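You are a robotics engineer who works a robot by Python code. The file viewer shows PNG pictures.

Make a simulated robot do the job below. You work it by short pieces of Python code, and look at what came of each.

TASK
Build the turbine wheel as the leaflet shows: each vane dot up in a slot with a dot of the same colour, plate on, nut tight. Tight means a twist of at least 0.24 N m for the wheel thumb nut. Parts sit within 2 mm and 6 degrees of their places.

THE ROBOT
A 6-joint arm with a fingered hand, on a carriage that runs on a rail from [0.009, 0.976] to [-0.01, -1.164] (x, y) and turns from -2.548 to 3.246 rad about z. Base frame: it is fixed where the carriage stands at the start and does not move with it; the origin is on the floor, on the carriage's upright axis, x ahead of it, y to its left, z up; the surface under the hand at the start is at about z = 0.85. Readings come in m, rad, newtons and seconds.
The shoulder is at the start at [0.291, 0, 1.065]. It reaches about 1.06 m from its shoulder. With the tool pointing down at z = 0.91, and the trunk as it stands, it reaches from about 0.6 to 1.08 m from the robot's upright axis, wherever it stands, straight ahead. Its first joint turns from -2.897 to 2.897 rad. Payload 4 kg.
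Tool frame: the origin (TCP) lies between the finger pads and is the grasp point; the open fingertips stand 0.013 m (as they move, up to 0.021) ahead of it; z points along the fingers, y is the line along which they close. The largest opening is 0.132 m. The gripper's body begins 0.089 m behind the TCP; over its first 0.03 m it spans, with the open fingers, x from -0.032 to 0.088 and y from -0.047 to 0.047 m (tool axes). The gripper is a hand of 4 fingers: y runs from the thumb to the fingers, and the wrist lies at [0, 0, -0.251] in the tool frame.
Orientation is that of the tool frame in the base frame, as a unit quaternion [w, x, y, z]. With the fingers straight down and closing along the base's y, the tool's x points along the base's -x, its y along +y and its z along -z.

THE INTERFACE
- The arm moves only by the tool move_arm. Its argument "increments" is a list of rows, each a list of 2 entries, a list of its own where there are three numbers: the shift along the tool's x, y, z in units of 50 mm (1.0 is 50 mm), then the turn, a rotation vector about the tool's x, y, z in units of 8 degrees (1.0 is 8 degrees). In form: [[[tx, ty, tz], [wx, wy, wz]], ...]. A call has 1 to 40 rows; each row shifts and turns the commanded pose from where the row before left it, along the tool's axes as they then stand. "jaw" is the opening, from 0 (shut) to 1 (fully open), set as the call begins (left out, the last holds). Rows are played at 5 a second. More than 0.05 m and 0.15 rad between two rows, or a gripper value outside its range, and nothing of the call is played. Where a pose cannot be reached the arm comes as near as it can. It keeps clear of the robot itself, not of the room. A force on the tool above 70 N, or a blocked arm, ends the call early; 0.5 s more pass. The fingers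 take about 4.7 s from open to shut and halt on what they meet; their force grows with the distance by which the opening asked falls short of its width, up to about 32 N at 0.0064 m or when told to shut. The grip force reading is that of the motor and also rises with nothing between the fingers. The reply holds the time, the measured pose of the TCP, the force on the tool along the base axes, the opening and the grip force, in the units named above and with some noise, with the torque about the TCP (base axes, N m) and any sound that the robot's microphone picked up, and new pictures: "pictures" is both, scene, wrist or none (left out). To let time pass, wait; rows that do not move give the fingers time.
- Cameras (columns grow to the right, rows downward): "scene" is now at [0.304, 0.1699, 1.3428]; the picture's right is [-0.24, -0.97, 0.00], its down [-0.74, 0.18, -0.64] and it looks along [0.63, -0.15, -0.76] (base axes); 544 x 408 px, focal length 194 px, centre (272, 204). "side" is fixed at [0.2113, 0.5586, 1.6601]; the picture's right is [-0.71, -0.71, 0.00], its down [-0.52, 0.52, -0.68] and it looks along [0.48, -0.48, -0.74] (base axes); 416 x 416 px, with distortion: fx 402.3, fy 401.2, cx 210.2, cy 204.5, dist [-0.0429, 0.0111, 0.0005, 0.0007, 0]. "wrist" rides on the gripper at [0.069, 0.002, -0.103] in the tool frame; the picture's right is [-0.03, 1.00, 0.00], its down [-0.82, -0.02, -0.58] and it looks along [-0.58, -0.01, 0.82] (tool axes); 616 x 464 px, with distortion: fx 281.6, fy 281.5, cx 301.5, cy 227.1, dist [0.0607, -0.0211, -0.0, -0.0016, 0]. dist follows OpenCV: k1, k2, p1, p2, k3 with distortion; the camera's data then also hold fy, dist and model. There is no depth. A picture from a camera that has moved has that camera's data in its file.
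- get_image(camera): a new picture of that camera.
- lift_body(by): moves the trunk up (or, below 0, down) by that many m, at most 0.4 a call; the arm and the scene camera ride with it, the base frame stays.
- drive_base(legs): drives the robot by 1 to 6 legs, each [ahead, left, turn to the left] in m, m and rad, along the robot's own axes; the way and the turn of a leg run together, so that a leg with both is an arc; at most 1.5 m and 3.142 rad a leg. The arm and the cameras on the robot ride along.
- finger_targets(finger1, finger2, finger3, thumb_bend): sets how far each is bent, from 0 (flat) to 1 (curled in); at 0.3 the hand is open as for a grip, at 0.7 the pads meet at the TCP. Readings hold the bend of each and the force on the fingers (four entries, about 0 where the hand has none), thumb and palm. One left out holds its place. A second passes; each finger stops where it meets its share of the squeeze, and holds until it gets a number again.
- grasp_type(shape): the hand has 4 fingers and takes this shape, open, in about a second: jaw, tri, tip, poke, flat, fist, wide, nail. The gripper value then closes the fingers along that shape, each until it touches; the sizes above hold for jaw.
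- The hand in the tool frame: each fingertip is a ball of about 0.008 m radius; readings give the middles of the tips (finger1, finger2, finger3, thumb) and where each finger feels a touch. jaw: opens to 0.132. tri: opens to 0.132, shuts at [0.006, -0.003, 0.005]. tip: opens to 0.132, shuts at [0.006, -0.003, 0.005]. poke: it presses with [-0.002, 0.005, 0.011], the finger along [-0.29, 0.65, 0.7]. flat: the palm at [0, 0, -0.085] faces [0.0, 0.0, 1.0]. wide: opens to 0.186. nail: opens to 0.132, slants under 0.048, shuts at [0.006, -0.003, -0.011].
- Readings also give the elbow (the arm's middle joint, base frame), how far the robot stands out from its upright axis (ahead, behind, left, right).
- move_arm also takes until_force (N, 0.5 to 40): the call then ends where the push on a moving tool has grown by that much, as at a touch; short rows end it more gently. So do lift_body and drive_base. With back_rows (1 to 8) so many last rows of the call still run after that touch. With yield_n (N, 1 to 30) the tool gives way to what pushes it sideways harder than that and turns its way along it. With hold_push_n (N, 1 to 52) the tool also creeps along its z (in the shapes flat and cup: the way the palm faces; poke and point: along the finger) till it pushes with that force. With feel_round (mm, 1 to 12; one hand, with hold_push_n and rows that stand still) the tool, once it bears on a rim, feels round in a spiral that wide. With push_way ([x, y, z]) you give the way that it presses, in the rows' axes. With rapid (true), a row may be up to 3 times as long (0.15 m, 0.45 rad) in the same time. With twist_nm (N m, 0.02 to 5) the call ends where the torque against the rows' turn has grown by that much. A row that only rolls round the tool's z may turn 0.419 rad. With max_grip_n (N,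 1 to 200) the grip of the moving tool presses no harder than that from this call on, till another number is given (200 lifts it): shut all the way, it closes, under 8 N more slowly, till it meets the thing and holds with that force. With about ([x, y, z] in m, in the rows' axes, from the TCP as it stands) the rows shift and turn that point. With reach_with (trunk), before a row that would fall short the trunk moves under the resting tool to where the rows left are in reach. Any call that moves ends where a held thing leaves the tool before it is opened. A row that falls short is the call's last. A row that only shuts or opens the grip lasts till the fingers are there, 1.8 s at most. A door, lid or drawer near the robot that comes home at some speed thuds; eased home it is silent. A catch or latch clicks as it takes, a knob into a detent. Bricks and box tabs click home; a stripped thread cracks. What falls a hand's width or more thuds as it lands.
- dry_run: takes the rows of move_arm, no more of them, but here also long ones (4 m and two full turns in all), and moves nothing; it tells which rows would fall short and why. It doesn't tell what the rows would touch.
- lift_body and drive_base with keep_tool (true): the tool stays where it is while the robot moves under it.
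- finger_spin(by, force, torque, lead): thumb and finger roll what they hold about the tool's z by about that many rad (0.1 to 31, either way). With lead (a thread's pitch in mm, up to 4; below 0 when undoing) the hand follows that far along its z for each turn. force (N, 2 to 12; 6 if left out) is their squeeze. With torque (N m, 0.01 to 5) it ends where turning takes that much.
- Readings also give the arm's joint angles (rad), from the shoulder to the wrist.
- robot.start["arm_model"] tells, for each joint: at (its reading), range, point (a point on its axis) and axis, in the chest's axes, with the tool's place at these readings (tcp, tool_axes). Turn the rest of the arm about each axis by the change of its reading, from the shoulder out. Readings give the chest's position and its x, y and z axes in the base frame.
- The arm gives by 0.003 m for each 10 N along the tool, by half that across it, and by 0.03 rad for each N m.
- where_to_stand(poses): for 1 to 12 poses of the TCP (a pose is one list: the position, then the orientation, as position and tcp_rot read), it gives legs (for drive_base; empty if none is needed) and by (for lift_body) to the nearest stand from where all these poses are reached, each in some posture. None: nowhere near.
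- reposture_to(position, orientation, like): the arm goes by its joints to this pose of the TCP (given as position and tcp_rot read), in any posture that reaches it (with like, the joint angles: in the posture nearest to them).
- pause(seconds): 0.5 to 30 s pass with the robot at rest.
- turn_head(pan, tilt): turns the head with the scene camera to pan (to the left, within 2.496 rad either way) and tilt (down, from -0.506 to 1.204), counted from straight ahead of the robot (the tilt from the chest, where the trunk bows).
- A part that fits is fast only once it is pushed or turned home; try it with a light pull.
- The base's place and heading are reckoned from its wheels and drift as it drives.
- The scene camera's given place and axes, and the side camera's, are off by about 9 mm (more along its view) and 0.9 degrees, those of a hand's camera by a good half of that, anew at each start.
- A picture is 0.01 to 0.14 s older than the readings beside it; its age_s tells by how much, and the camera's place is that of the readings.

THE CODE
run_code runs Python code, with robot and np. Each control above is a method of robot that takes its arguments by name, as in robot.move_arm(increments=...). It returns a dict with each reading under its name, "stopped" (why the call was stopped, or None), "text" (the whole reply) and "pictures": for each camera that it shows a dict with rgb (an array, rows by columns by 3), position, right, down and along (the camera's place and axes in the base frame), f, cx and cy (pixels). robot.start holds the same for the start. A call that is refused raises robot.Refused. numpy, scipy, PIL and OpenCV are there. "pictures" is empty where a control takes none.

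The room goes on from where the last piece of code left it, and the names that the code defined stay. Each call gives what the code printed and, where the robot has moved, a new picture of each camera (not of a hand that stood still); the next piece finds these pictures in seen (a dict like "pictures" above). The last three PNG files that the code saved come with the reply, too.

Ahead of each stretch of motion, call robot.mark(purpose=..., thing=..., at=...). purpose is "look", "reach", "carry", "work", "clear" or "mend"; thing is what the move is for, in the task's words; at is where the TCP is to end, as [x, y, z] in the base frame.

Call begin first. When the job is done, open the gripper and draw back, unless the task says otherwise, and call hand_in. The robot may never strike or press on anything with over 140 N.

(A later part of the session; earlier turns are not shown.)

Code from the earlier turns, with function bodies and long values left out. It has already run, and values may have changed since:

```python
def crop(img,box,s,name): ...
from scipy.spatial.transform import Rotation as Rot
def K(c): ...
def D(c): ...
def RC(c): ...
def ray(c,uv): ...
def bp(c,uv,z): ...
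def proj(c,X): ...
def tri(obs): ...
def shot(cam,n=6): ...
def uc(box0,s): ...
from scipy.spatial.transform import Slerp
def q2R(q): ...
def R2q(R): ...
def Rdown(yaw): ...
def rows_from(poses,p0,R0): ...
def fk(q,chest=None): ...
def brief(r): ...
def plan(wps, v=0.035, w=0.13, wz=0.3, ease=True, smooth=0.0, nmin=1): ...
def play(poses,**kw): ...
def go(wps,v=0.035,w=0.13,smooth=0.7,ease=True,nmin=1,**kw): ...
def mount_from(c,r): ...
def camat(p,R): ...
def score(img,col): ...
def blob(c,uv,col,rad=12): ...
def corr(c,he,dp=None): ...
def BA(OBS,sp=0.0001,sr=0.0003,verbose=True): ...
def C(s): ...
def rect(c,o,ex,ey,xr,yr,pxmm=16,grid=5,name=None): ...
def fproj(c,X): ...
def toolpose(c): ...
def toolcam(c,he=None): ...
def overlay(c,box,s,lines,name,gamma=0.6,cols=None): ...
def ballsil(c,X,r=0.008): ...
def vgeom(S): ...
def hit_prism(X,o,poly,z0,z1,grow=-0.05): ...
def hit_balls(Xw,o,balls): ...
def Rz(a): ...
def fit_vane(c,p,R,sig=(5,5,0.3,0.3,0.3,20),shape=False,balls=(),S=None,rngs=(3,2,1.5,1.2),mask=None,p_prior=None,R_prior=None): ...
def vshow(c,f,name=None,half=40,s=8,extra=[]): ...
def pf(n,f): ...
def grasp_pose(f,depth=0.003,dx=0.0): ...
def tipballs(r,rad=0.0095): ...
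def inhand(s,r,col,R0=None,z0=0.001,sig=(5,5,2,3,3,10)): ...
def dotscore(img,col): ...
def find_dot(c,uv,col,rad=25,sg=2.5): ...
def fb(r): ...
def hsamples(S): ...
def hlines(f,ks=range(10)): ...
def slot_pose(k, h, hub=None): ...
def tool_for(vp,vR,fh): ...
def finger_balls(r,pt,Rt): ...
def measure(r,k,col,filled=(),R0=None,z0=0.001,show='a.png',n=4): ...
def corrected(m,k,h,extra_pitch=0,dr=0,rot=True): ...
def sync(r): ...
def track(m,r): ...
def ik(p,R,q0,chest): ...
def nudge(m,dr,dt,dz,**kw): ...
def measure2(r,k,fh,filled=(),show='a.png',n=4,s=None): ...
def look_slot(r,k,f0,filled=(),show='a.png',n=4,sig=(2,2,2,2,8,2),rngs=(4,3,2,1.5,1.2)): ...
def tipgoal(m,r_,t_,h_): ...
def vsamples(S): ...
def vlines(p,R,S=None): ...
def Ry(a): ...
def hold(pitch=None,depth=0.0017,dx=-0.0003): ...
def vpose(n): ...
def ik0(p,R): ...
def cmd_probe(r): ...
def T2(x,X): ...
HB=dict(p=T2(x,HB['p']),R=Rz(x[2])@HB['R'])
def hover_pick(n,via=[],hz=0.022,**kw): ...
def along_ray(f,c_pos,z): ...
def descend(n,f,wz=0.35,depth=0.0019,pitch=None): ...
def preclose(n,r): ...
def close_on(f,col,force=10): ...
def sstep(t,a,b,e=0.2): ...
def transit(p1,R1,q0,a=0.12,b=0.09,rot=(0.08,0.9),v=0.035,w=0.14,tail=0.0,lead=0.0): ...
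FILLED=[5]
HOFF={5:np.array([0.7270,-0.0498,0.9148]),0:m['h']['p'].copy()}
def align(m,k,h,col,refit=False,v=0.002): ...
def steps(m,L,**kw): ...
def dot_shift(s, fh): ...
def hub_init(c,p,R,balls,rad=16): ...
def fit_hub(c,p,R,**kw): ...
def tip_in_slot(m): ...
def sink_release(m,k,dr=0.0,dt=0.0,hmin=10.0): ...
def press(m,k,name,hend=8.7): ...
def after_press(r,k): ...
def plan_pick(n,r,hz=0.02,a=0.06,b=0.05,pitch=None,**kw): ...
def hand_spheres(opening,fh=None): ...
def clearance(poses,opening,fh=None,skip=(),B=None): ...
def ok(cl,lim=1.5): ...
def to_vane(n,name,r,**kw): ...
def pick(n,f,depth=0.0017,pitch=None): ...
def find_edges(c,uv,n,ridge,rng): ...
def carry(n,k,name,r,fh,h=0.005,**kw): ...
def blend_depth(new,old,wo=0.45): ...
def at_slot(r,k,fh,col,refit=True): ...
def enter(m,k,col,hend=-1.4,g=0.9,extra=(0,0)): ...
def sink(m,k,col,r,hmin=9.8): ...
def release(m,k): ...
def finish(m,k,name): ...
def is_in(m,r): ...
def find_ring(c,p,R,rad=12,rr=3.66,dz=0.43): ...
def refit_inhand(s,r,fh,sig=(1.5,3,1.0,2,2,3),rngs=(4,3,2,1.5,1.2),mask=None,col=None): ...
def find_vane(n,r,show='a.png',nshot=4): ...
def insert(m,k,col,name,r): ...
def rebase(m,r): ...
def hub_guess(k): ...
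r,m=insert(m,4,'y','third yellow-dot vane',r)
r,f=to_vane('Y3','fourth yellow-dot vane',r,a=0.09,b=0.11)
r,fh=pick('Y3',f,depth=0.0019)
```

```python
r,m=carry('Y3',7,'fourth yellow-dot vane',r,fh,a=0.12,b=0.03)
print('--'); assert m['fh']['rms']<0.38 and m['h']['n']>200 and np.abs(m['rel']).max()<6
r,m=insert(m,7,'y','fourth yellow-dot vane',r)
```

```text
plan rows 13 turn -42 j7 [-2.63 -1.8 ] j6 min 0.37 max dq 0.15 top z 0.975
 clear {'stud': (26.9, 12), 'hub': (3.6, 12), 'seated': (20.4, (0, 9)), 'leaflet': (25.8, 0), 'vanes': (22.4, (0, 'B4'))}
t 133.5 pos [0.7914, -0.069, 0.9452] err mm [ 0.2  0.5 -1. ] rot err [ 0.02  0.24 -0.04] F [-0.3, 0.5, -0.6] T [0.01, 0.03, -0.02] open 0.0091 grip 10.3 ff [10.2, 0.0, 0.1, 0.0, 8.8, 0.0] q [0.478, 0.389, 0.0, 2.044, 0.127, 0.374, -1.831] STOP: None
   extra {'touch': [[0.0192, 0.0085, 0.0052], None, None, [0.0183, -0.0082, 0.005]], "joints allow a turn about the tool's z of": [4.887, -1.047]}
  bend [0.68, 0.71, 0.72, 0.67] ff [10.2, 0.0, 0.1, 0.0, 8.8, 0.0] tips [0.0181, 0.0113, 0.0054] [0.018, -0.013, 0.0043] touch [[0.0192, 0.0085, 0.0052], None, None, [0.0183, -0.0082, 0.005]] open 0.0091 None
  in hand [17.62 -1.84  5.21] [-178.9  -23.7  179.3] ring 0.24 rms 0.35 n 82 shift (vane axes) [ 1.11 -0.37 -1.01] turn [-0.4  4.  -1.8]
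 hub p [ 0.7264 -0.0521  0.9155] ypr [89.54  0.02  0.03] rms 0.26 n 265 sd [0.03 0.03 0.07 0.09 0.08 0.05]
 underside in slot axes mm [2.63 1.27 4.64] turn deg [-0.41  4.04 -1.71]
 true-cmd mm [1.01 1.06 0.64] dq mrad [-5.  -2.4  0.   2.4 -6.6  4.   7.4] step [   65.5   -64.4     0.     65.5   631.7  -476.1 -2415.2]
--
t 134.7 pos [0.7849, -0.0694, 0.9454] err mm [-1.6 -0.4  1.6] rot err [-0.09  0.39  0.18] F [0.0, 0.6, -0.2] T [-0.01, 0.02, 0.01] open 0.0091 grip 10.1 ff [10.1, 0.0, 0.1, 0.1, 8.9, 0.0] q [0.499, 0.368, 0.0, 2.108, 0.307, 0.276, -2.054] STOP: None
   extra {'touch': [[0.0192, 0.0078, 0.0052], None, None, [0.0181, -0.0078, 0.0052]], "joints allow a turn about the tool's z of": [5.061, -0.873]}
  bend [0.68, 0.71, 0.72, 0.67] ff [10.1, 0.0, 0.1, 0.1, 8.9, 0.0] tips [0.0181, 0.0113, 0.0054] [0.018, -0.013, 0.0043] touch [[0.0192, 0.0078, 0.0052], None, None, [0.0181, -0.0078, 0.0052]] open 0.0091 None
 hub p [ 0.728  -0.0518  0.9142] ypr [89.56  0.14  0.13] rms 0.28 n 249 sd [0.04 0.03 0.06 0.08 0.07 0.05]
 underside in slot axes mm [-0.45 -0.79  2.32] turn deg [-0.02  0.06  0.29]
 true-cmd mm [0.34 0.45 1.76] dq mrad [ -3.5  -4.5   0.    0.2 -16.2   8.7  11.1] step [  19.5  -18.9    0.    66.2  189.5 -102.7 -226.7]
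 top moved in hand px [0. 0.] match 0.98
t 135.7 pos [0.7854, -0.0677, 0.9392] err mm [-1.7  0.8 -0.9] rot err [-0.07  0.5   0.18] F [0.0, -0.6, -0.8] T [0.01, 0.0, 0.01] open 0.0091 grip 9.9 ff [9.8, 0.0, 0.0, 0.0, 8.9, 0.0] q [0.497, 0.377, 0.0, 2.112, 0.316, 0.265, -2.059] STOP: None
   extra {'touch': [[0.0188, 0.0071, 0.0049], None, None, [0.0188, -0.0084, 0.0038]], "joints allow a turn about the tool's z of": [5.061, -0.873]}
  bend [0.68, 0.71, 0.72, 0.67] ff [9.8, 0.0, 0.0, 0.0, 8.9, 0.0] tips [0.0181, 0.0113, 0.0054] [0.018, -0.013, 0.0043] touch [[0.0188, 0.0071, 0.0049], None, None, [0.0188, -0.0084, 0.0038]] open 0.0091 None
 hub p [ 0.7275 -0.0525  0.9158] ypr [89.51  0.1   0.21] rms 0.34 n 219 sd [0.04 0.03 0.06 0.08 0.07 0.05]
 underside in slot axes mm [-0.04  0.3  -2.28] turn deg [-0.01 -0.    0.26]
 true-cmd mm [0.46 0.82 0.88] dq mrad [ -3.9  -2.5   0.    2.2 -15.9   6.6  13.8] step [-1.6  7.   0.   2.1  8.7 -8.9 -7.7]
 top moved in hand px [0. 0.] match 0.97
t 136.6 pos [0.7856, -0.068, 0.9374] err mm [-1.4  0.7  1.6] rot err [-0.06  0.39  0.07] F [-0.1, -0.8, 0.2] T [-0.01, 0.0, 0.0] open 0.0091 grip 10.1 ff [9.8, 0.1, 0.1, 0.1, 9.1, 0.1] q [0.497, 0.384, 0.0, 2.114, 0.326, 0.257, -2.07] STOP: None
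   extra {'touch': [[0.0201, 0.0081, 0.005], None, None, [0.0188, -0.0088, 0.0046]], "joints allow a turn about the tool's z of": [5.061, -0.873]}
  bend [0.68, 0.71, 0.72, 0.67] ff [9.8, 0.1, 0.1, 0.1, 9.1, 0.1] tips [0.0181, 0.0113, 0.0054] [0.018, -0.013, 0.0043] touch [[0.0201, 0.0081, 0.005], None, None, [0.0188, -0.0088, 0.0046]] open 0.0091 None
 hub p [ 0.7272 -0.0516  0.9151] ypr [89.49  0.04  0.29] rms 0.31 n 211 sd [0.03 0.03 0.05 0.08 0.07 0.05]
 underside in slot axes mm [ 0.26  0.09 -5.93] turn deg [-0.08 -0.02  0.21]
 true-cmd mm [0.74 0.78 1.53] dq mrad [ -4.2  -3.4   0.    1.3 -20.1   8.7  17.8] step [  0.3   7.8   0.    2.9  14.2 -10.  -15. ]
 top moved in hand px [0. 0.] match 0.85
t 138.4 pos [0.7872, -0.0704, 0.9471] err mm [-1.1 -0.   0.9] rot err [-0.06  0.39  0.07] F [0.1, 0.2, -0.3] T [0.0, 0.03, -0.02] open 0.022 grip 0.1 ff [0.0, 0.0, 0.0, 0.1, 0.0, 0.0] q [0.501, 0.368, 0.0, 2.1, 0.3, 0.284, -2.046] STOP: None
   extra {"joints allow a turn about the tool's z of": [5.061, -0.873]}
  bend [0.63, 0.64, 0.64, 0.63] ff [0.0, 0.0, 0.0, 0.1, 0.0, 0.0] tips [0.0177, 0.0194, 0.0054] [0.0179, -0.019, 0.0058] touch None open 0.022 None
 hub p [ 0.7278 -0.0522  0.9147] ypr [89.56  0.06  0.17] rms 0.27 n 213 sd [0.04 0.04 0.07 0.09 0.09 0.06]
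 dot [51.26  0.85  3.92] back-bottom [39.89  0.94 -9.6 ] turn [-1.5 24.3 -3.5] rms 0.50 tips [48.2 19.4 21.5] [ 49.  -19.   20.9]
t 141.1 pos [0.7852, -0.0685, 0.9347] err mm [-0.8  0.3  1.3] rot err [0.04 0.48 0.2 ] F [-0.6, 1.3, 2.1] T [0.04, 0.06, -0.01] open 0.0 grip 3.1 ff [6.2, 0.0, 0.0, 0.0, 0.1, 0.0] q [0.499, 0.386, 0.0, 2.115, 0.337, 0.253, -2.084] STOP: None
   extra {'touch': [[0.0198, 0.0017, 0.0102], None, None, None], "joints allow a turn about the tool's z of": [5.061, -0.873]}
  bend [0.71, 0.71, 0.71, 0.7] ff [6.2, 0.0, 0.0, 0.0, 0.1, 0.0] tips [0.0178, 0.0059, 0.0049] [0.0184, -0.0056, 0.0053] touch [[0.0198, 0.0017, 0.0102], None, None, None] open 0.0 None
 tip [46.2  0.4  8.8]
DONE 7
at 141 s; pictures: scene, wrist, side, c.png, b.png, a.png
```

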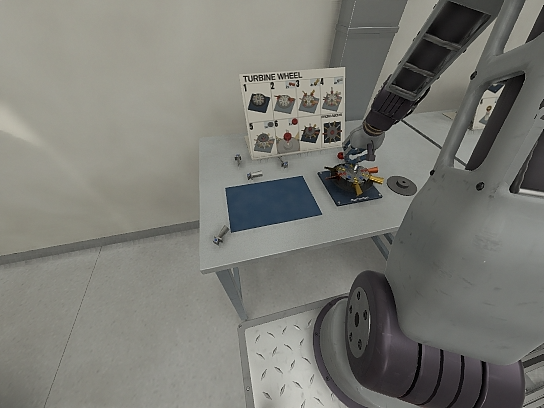

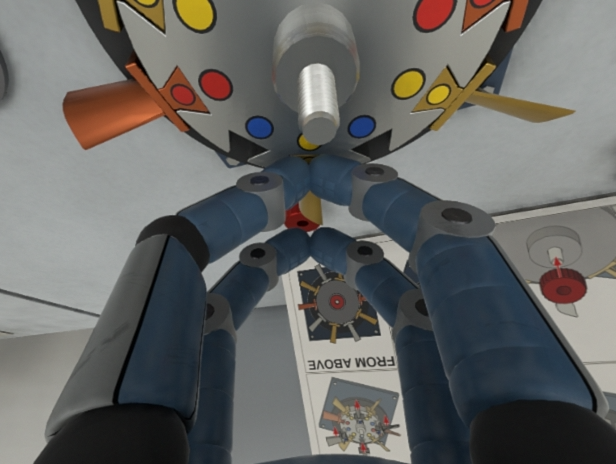

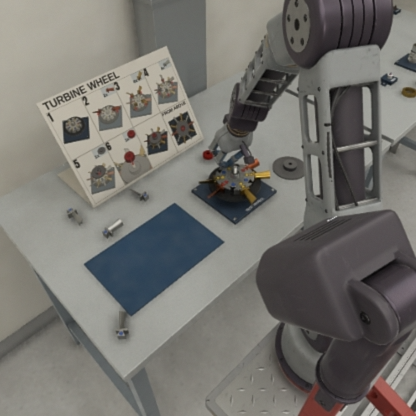

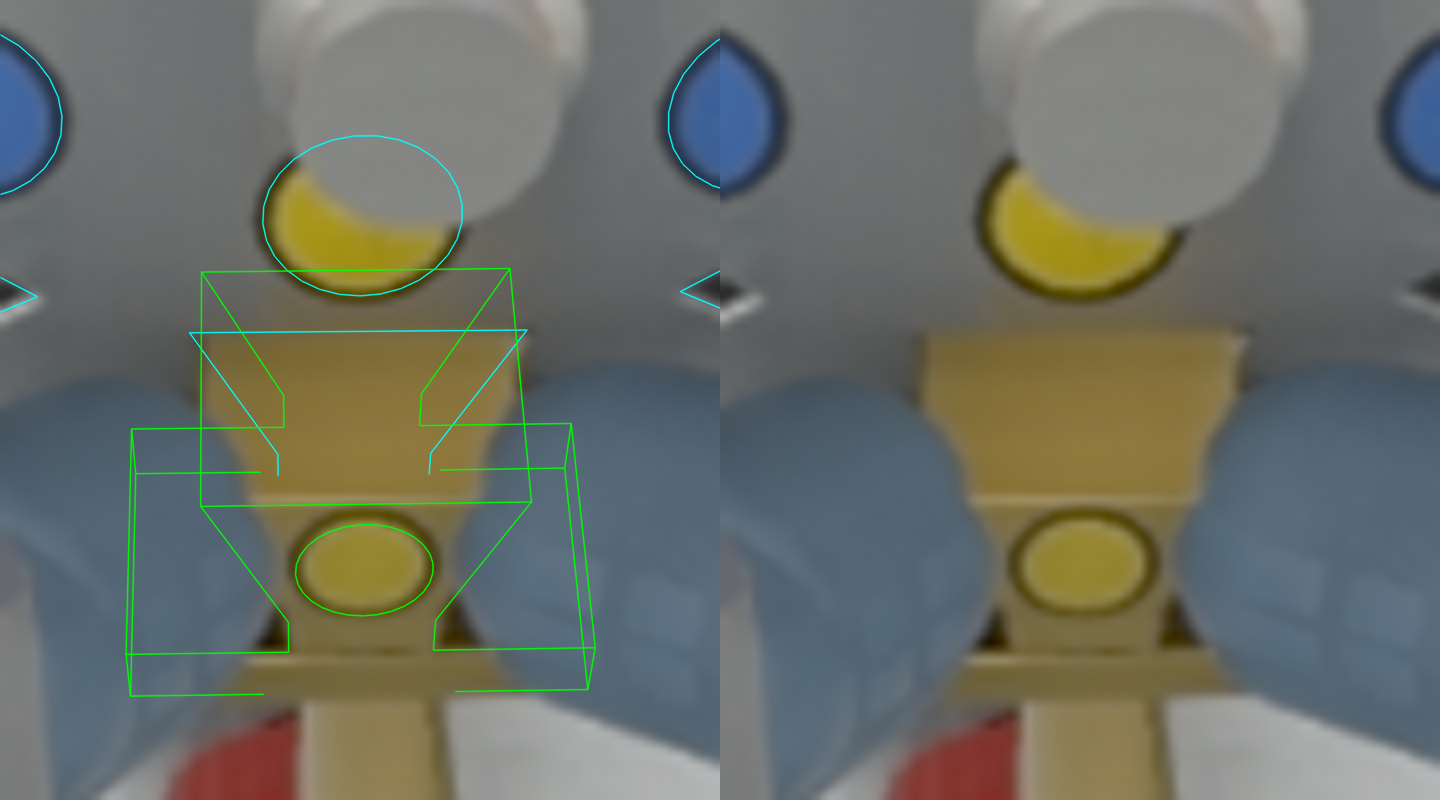

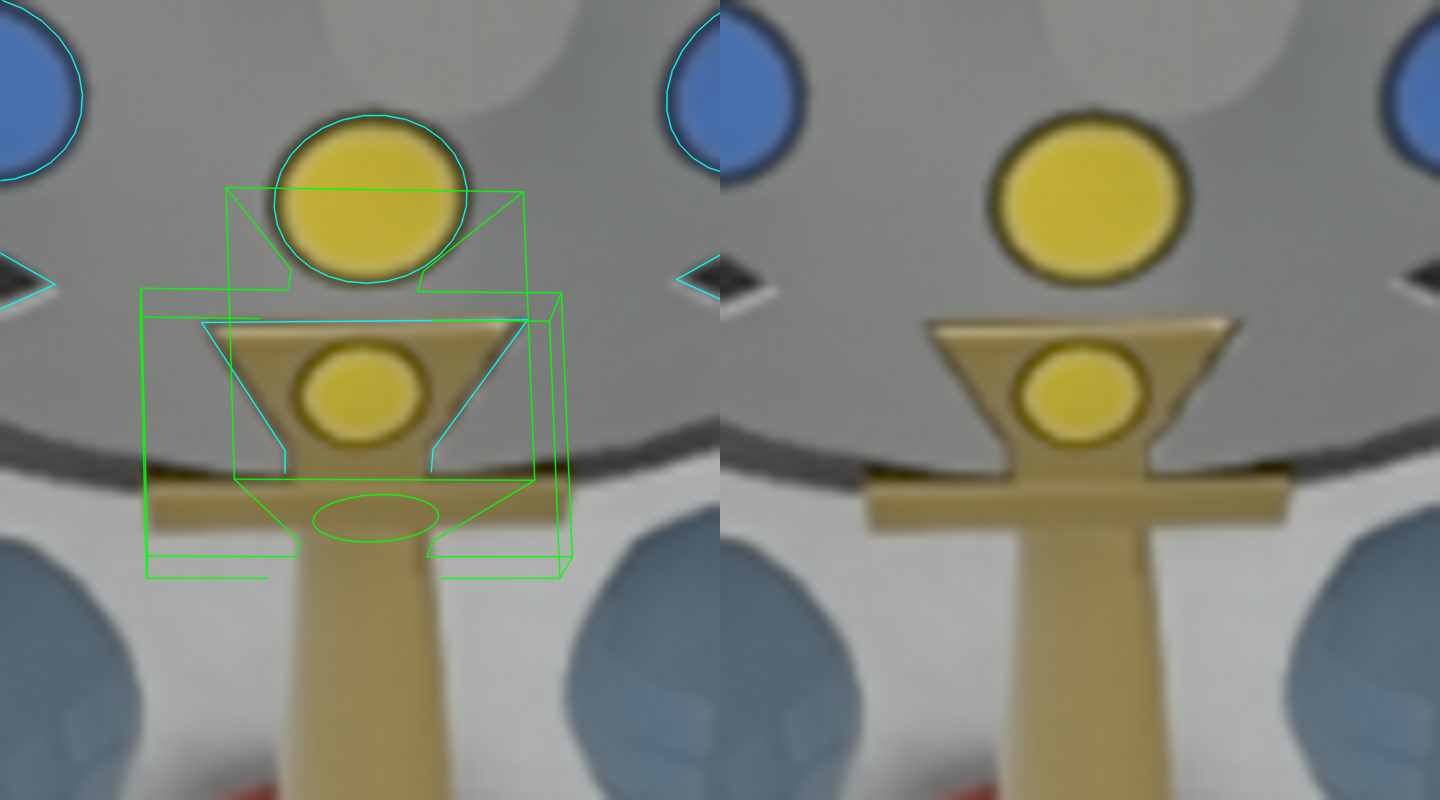

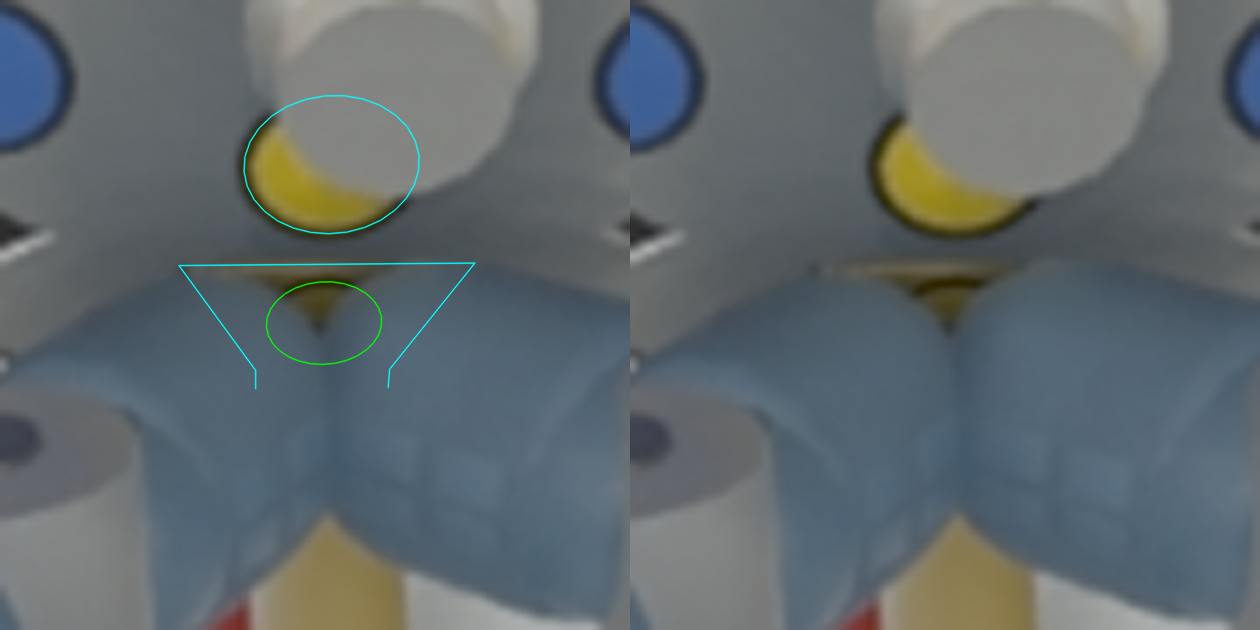

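```python
def finish(m,k,name):
    r,m2=release(m,k); c=C(m2['s']); vp,vR=slot_pose(k,-0.018,m2['h']); p,q=find_ring(c,vp,vR,5); e=vR.T@(p-vp)*1e3; print(' ring at the seat: score %.2f'%q,np.round(e,2))
    if q>0.15 and abs(e[0])<0.9 and abs(e[1])<0.9: print(' dropped home by itself'); HOFF[k]=m2['h']['p'].copy(); FILLED.append(k); return r
    assert m2['fs'][0][2]<0.0125
    r=press(m2,k,name,hend=9.0); after_press(r,k); FILLED.append(k); return r
r,f=to_vane('B4','first blue-dot vane',r,a=0.08,b=0.08)
assert f['rms']<0.38 and f['n']>130
r,fh=pick('B4',f,depth=0.0019)
```

```text
plan rows 13 turn 29 j7 [-2.09 -1.97] j6 min 0.26 max dq 0.08 top z 0.981
{'stud': (32.1, 0), 'hub': (22.7, 0), 'seated': (23.7, (0, 7)), 'leaflet': (48.2, 11), 'vanes': (11.9, (11, 'B4'))}
at the grasp {'stud': (145.9, 0), 'hub': (98.7, 0), 'seated': (65.5, (0, 9)), 'leaflet': (38.5, 0), 'vanes': (51.8, (0, 'B2'))}
 clear {'stud': (32.1, 0), 'hub': (22.7, 0), 'seated': (23.7, (0, 7)), 'leaflet': (48.2, 11), 'vanes': (11.9, (11, 'B4'))}
t 144.2 pos [0.8953, 0.1472, 0.8975] err mm [-1.4  1.3 -0.2] rot err [0.1  0.39 0.16] F [-0.4, 0.4, -0.3] T [0.01, -0.02, 0.0] open 0.0342 grip 0.1 ff [0.0, 0.0, 0.0, 0.1, 0.0, 0.0] q [0.089, 0.562, 0.0, 1.901, 0.262, 0.379, -2.096] STOP: None
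   extra {"joints allow a turn about the tool's z of": [5.061, -0.873]}
B4 p [0.8829 0.1396 0.868 ] ypr [11.17  0.19  0.07] rms 0.30 n 201 sd [0.14 0.04 0.18 0.11 0.12 0.15]
   ring 0.15 moved [ 0.7 -2.5 -0.6] -0.3
t 145.1 pos [0.8961, 0.1443, 0.8762] err mm [-1.8  1.5 -0.4] rot err [ 0.21  0.29 -0.08] F [0.2, 0.1, 0.7] T [0.03, 0.01, 0.0] open 0.0342 grip 0.1 ff [0.0, 0.0, 0.1, 0.1, 0.0, 0.0] q [0.093, 0.6, 0.0, 1.908, 0.291, 0.335, -2.122] STOP: None
   extra {"joints allow a turn about the tool's z of": [5.061, -0.873]}
B4 p [0.8838 0.1397 0.8682] ypr [11.35  0.14 -0.08] rms 0.29 n 199 sd [0.14 0.04 0.14 0.12 0.12 0.18]
   ring 0.11 moved [ 1.2  0.2 -0.4] 0.2
   ball in vane axes [-1.48  0.95 -2.73]  by table height: z -3.12
t 146.5 pos [0.8961, 0.1443, 0.8767] err mm [-1.8  1.5  0.1] rot err [0.08 0.27 0.02] F [-0.2, -1.3, -0.3] T [0.0, 0.01, 0.0] open 0.0106 grip 8.5 ff [7.6, 0.0, 0.1, 0.0, 7.1, 0.0] q [0.093, 0.599, 0.0, 1.908, 0.29, 0.335, -2.122] STOP: None
   extra {'mean force': [-0.09, 0.3, 0.03], 'touch': [[0.0196, 0.0082, 0.0057], None, None, [0.0197, -0.008, 0.0035]], "joints allow a turn about the tool's z of": [5.061, -0.873]}
  bend [0.68, 0.71, 0.72, 0.66] ff [7.6, 0.0, 0.1, 0.0, 7.1, 0.0] tips [0.017, 0.0127, 0.0049] [0.0175, -0.0127, 0.0053] touch [[0.0196, 0.0082, 0.0057], None, None, [0.0197, -0.008, 0.0035]] open 0.0106 None
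  in hand [17.58 -1.54  3.3 ] [ 177.7  -18.8 -178.4] ring 0.17 rms 0.25 n 71 shift (vane axes) [-1.7   0.21 -0.8 ] turn [ 1.  -0.2  2. ]
at 147 s; pictures: scene, wrist, side, b.png, a.png
```

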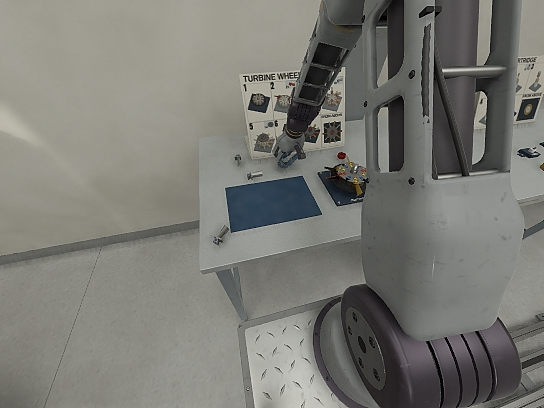

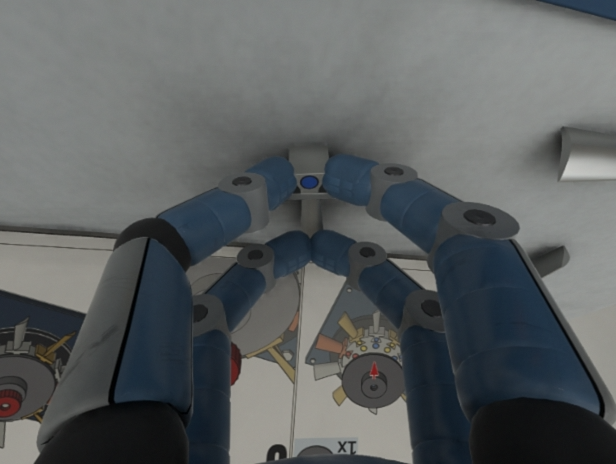

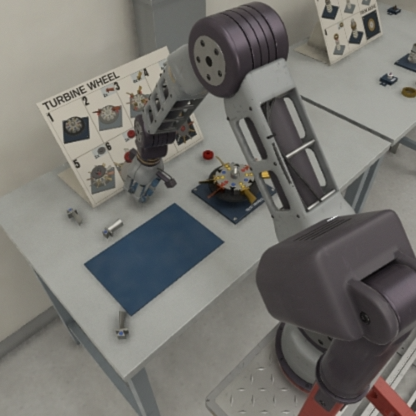

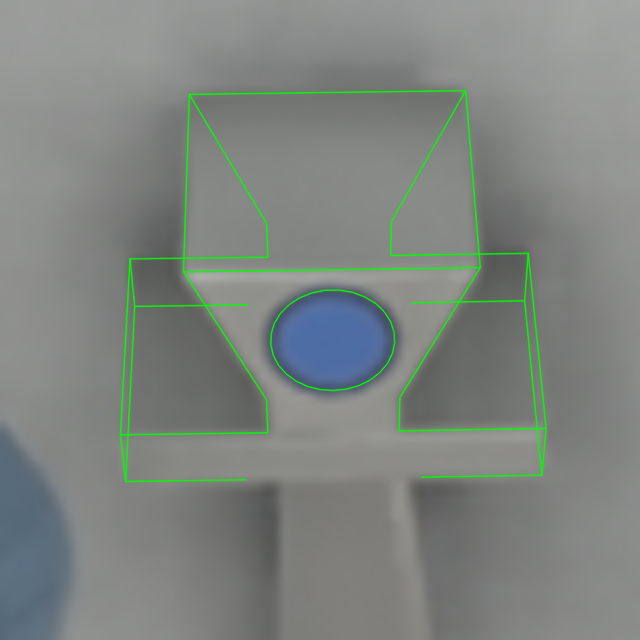

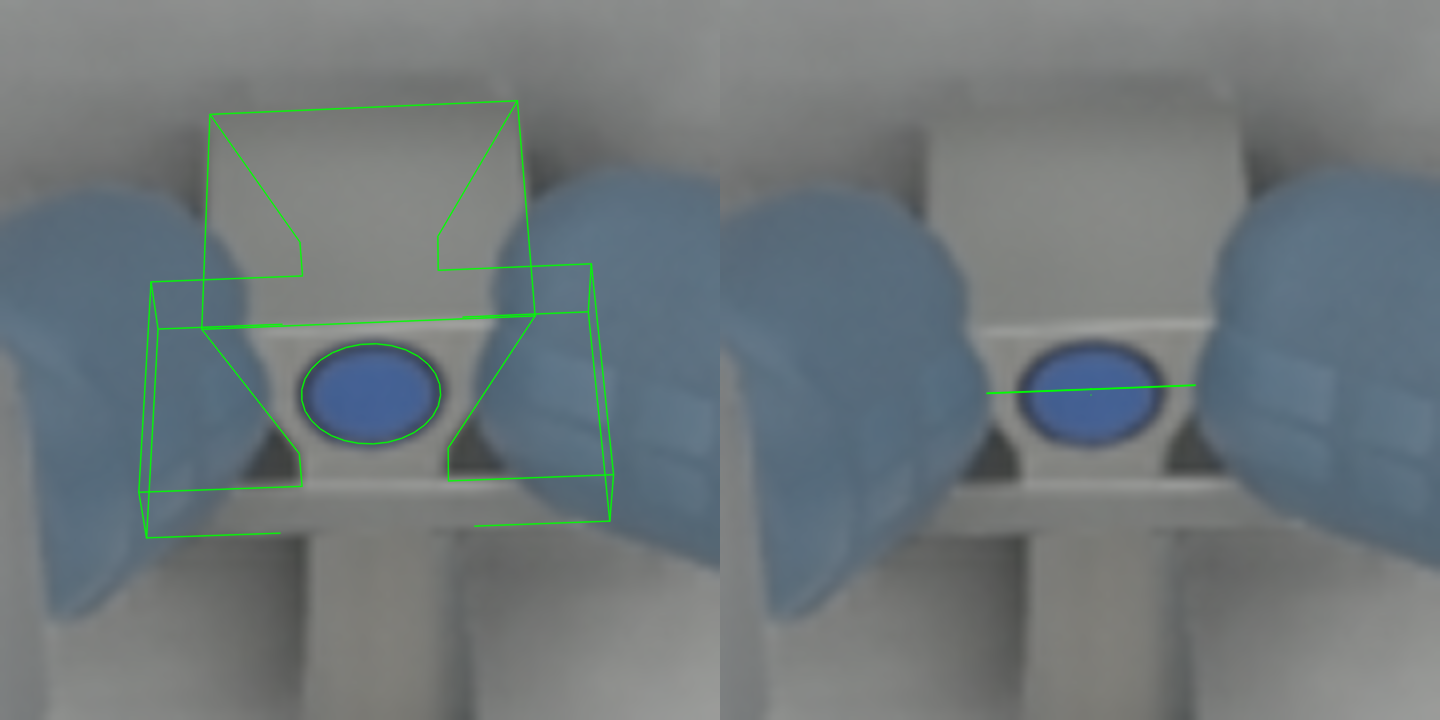

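```python
fh['R']=Slerp([0,1],Rot.from_matrix(np.array([fh['R'],hold(20.5)['R']])))(0.7).as_matrix()
r,m=carry('B4',8,'first blue-dot vane',r,fh,a=0.13,b=0.04)
```

```text
plan rows 14 turn 6 j7 [-2.81 -2.08] j6 min 0.34 max dq 0.12 top z 0.982
 clear {'stud': (24.2, 13), 'hub': (3.7, 13), 'seated': (6.9, (13, 7)), 'leaflet': (22.0, 0), 'vanes': (62.5, (0, 'B2'))}
t 149.7 pos [0.7872, -0.0322, 0.9462] err mm [-0.8 -0.2  0.7] rot err [-0.02  0.33  0.09] F [0.3, 0.1, -0.3] T [0.01, 0.03, 0.02] open 0.0099 grip 4.7 ff [5.1, 0.0, 0.0, 0.1, 4.1, 0.0] q [0.513, 0.396, 0.0, 2.033, 0.503, 0.529, -2.8] STOP: None
   extra {'touch': [[0.0185, 0.0077, 0.0063], None, None, [0.0192, -0.0086, 0.0059]], "joints allow a turn about the tool's z of": [5.76, -0.175]}
  bend [0.67, 0.71, 0.71, 0.67] ff [5.1, 0.0, 0.0, 0.1, 4.1, 0.0] tips [0.0175, 0.0132, 0.0052] [0.0175, -0.0127, 0.0053] touch [[0.0185, 0.0077, 0.0063], None, None, [0.0192, -0.0086, 0.0059]] open 0.0099 None
  in hand [17.89 -1.76  2.92] [ 178.9  -21.1 -178.4] ring 0.11 rms 0.18 n 99 shift (vane axes) [-0.42 -0.21  0.25] turn [1.  1.1 0.3]
 hub p [ 0.7291 -0.0527  0.9151] ypr [89.79  0.01  0.18] rms 0.28 n 219 sd [0.03 0.04 0.06 0.11 0.09 0.06]
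 underside in slot axes mm [-0.57 -0.38  6.51] turn deg [0.94 1.31 0.35]
 true-cmd mm [-0.13  1.    1.78] dq mrad [ -3.6  -1.8   0.   -1.9 -14.7   9.2  13.7] step [  15.4   10.4    0.   -77.8  171.6  271.4 -725.9]
at 150 s; pictures: scene, wrist, side, a.png
```

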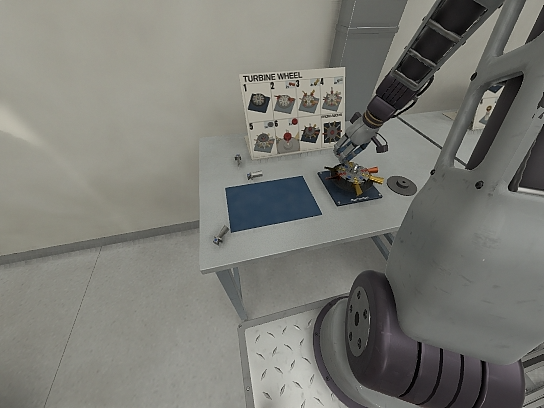

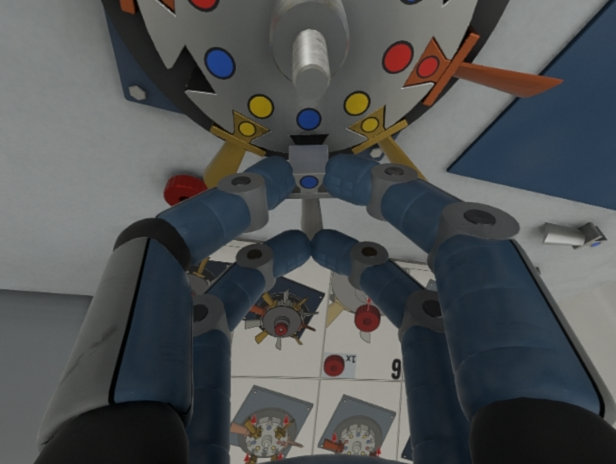

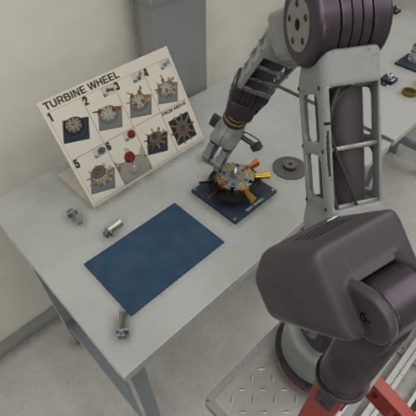

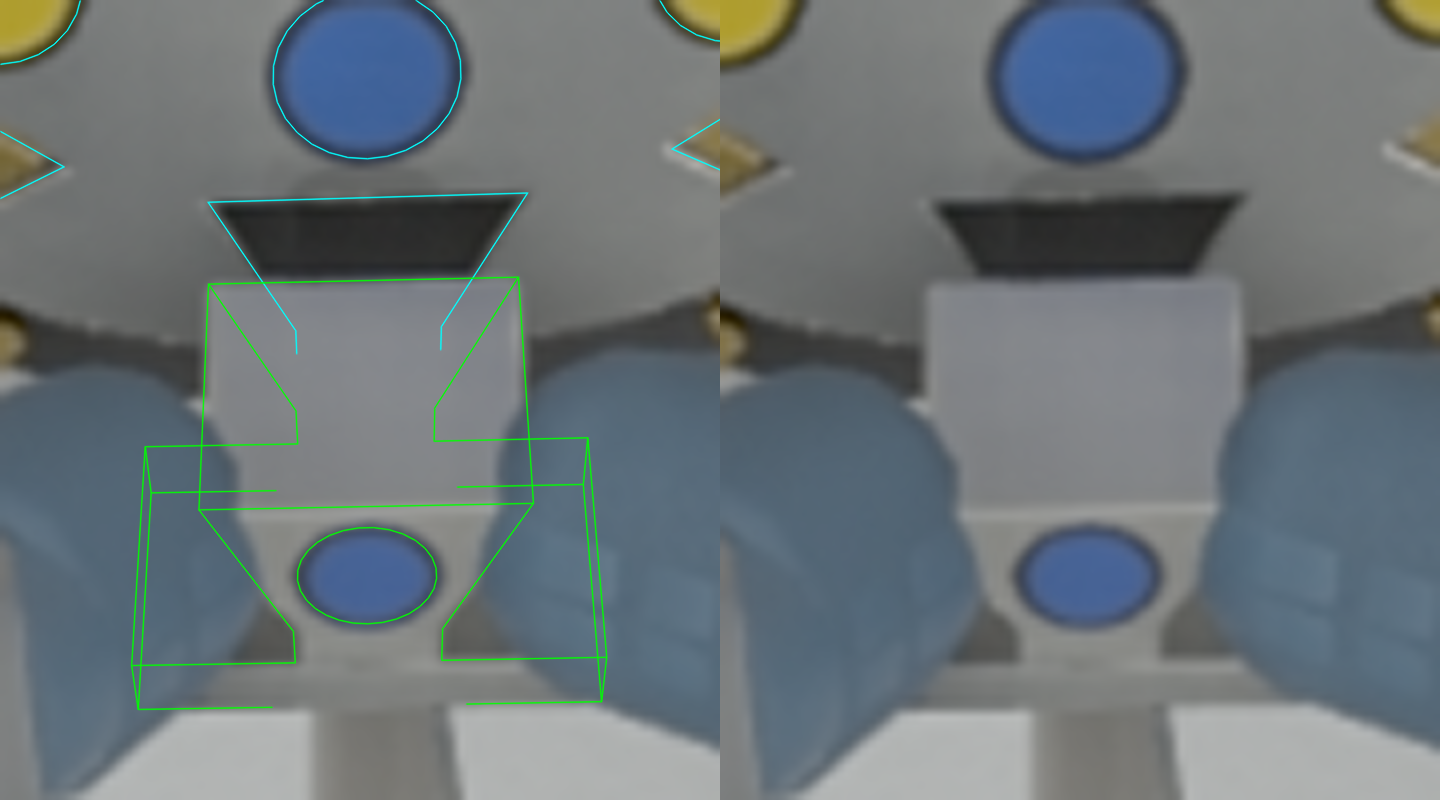

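```python
def finish(m,k,name):
    r,m2=release(m,k); c=C(m2['s']); vp,vR=slot_pose(k,-0.018,m2['h']); p,q=find_ring(c,vp,vR,5); e=vR.T@(p-vp)*1e3
    u=np.round(fproj(c,vp)).astype(int); px=c['rgb'][u[1]-2:u[1]+3,u[0]-2:u[0]+3].mean((0,1)); print(' ring at the seat: score %.2f'%q,np.round(e,2),px)
    if q>0.05 and px[2]-px[0]>25 and abs(e[0])<0.9 and abs(e[1])<0.9: print(' dropped home by itself'); HOFF[k]=m2['h']['p'].copy(); FILLED.append(k); return r
    assert m2['fs'][0][2]<0.0125
    r=press(m2,k,name,hend=9.0); after_press(r,k); FILLED.append(k); return r
r,m=insert(m,8,'b','first blue-dot vane',r)
```

```text
t 150.6 pos [0.7871, -0.0308, 0.9411] err mm [-0.6  0.5  0.6] rot err [ 0.11  0.31 -0.15] F [0.3, 0.0, -0.8] T [-0.01, 0.0, -0.01] open 0.0121 grip 4.4 ff [5.1, 0.1, 0.1, 0.0, 3.9, 0.1] q [0.515, 0.394, 0.0, 2.065, 0.574, 0.476, -2.869] STOP: None
   extra {'touch': [[0.0183, 0.0091, 0.0061], None, None, [0.0184, -0.0075, 0.0039]], "joints allow a turn about the tool's z of": [5.76, -0.175]}
  bend [0.67, 0.71, 0.71, 0.66] ff [5.1, 0.1, 0.1, 0.0, 3.9, 0.1] tips [0.0177, 0.0135, 0.005] [0.0176, -0.0128, 0.0034] touch [[0.0183, 0.0091, 0.0061], None, None, [0.0184, -0.0075, 0.0039]] open 0.0121 None
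 hub p [ 0.7285 -0.0532  0.914 ] ypr [89.57  0.06  0.27] rms 0.34 n 204 sd [0.03 0.03 0.05 0.1  0.08 0.05]
 underside in slot axes mm [-0.03  0.69  0.41] turn deg [ 0.11 -0.4  -0.06]
 true-cmd mm [-0.42  1.6   1.01] dq mrad [-2.7 -2.7  0.   2.3 -5.4  2.1  6.2] step [  1.   -1.    0.   27.8  61.7 -45.9 -61.5]
 top moved in hand px [1.8 0.6] match 0.96
t 151.5 pos [0.787, -0.0318, 0.9381] err mm [-1.   0.1 -0.6] rot err [ 0.11  0.31 -0.15] F [-0.6, -0.5, -0.4] T [-0.02, -0.04, 0.04] open 0.0121 grip 4.8 ff [5.2, 0.0, 0.1, 0.1, 4.0, 0.1] q [0.515, 0.398, 0.0, 2.066, 0.578, 0.473, -2.873] STOP: None
   extra {'touch': [[0.0189, 0.0095, 0.0064], None, None, [0.0182, -0.0082, 0.0044]], "joints allow a turn about the tool's z of": [5.76, 0.0]}
  bend [0.67, 0.71, 0.71, 0.66] ff [5.2, 0.0, 0.1, 0.1, 4.0, 0.1] tips [0.0177, 0.0135, 0.005] [0.0176, -0.0128, 0.0034] touch [[0.0189, 0.0095, 0.0064], None, None, [0.0182, -0.0082, 0.0044]] open 0.0121 None
 hub p [ 0.7289 -0.0526  0.9162] ypr [89.56  0.09  0.3 ] rms 0.32 n 203 sd [0.03 0.03 0.05 0.09 0.08 0.05]
 underside in slot axes mm [ 0.05  0.59 -1.33] turn deg [ 0.16 -0.37 -0.06]
 true-cmd mm [-0.5   2.11  1.08] dq mrad [-3.6 -2.5  0.   3.2 -5.8  2.   8.1] step [ 1.   3.8  0.   0.1  4.4 -2.9 -5.8]
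 top moved in hand px [1.8 0.6] match 0.96
t 152.4 pos [0.7866, -0.031, 0.9344] err mm [-1.4  1.4 -0.4] rot err [ 0.11  0.31 -0.15] F [1.1, -0.2, 0.9] T [-0.03, 0.02, 0.0] open 0.0122 grip 5.0 ff [5.1, 0.0, 0.0, 0.1, 4.1, 0.1] q [0.515, 0.405, 0.0, 2.068, 0.586, 0.466, -2.883] STOP: None
   extra {'touch': [[0.0192, 0.0095, 0.0057], None, None, [0.0188, -0.0077, 0.0036]], "joints allow a turn about the tool's z of": [5.934, 0.0]}
  bend [0.67, 0.71, 0.71, 0.66] ff [5.1, 0.0, 0.0, 0.1, 4.1, 0.1] tips [0.0182, 0.0122, 0.0052] [0.0176, -0.0128, 0.0034] touch [[0.0192, 0.0095, 0.0057], None, None, [0.0188, -0.0077, 0.0036]] open 0.0122 None
 hub p [ 0.729  -0.0521  0.9155] ypr [89.6   0.07  0.35] rms 0.34 n 195 sd [0.03 0.03 0.04 0.09 0.08 0.05]
 underside in slot axes mm [ 0.1   0.28 -5.19] turn deg [ 0.01 -0.36 -0.12]
 true-cmd mm [-0.45  2.32  1.14] dq mrad [-4.2 -2.8  0.   3.3 -8.1  2.5 10.1] step [  0.6   7.3   0.    1.9  10.3  -7.4 -12. ]
 top moved in hand px [1.4 0.8] match 0.93
t 154.3 pos [0.7898, -0.0315, 0.946] err mm [0.1 1.6 0.1] rot err [ 0.11  0.31 -0.15] F [-0.3, 0.4, -0.4] T [0.0, -0.01, 0.0] open 0.0232 grip 0.0 ff [0.1, 0.0, 0.0, 0.0, 0.0, 0.1] q [0.513, 0.389, 0.0, 2.053, 0.557, 0.49, -2.847] STOP: None
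   extra {"joints allow a turn about the tool's z of": [5.76, -0.175]}
  bend [0.64, 0.64, 0.64, 0.63] ff [0.1, 0.0, 0.0, 0.0, 0.0, 0.1] tips [0.0177, 0.0187, 0.005] [0.0178, -0.0183, 0.0041] touch None open 0.0232 None
 hub p [ 0.7285 -0.0516  0.9157] ypr [89.72 -0.05  0.09] rms 0.27 n 191 sd [0.03 0.04 0.06 0.11 0.1  0.06]
 dot [49.57  0.57  9.17] back-bottom [41.54 -0.14 -6.55] turn [-2.4 11.3  0.1] rms 0.26 tips [50.  19.5 21. ] [ 48.9 -17.4  22.5]
 ring at the seat: score -0.01 [-0.87 -1.13 -0.  ] [66.42 69.06 75.05]
t 157.0 pos [0.7846, -0.0337, 0.9341] err mm [-1.5  0.6  0.3] rot err [ 0.11  0.31 -0.15] F [0.8, 0.8, 3.8] T [0.03, 0.03, -0.01] open 0.0 grip 2.6 ff [0.0, 0.0, 0.1, 0.0, 0.1, 0.0] q [0.522, 0.405, 0.0, 2.07, 0.592, 0.466, -2.896] STOP: None
   extra {"joints allow a turn about the tool's z of": [5.934, 0.0]}
  bend [0.71, 0.71, 0.71, 0.7] ff [0.0, 0.0, 0.1, 0.0, 0.1, 0.0] tips [0.0182, 0.0051, 0.0048] [0.0184, -0.007, 0.0046] touch None open 0.0 None
 tip [44.5 -0.8  9.2]
DONE 8
at 157 s; pictures: scene, wrist, side, c.png, b.png, a.png
```

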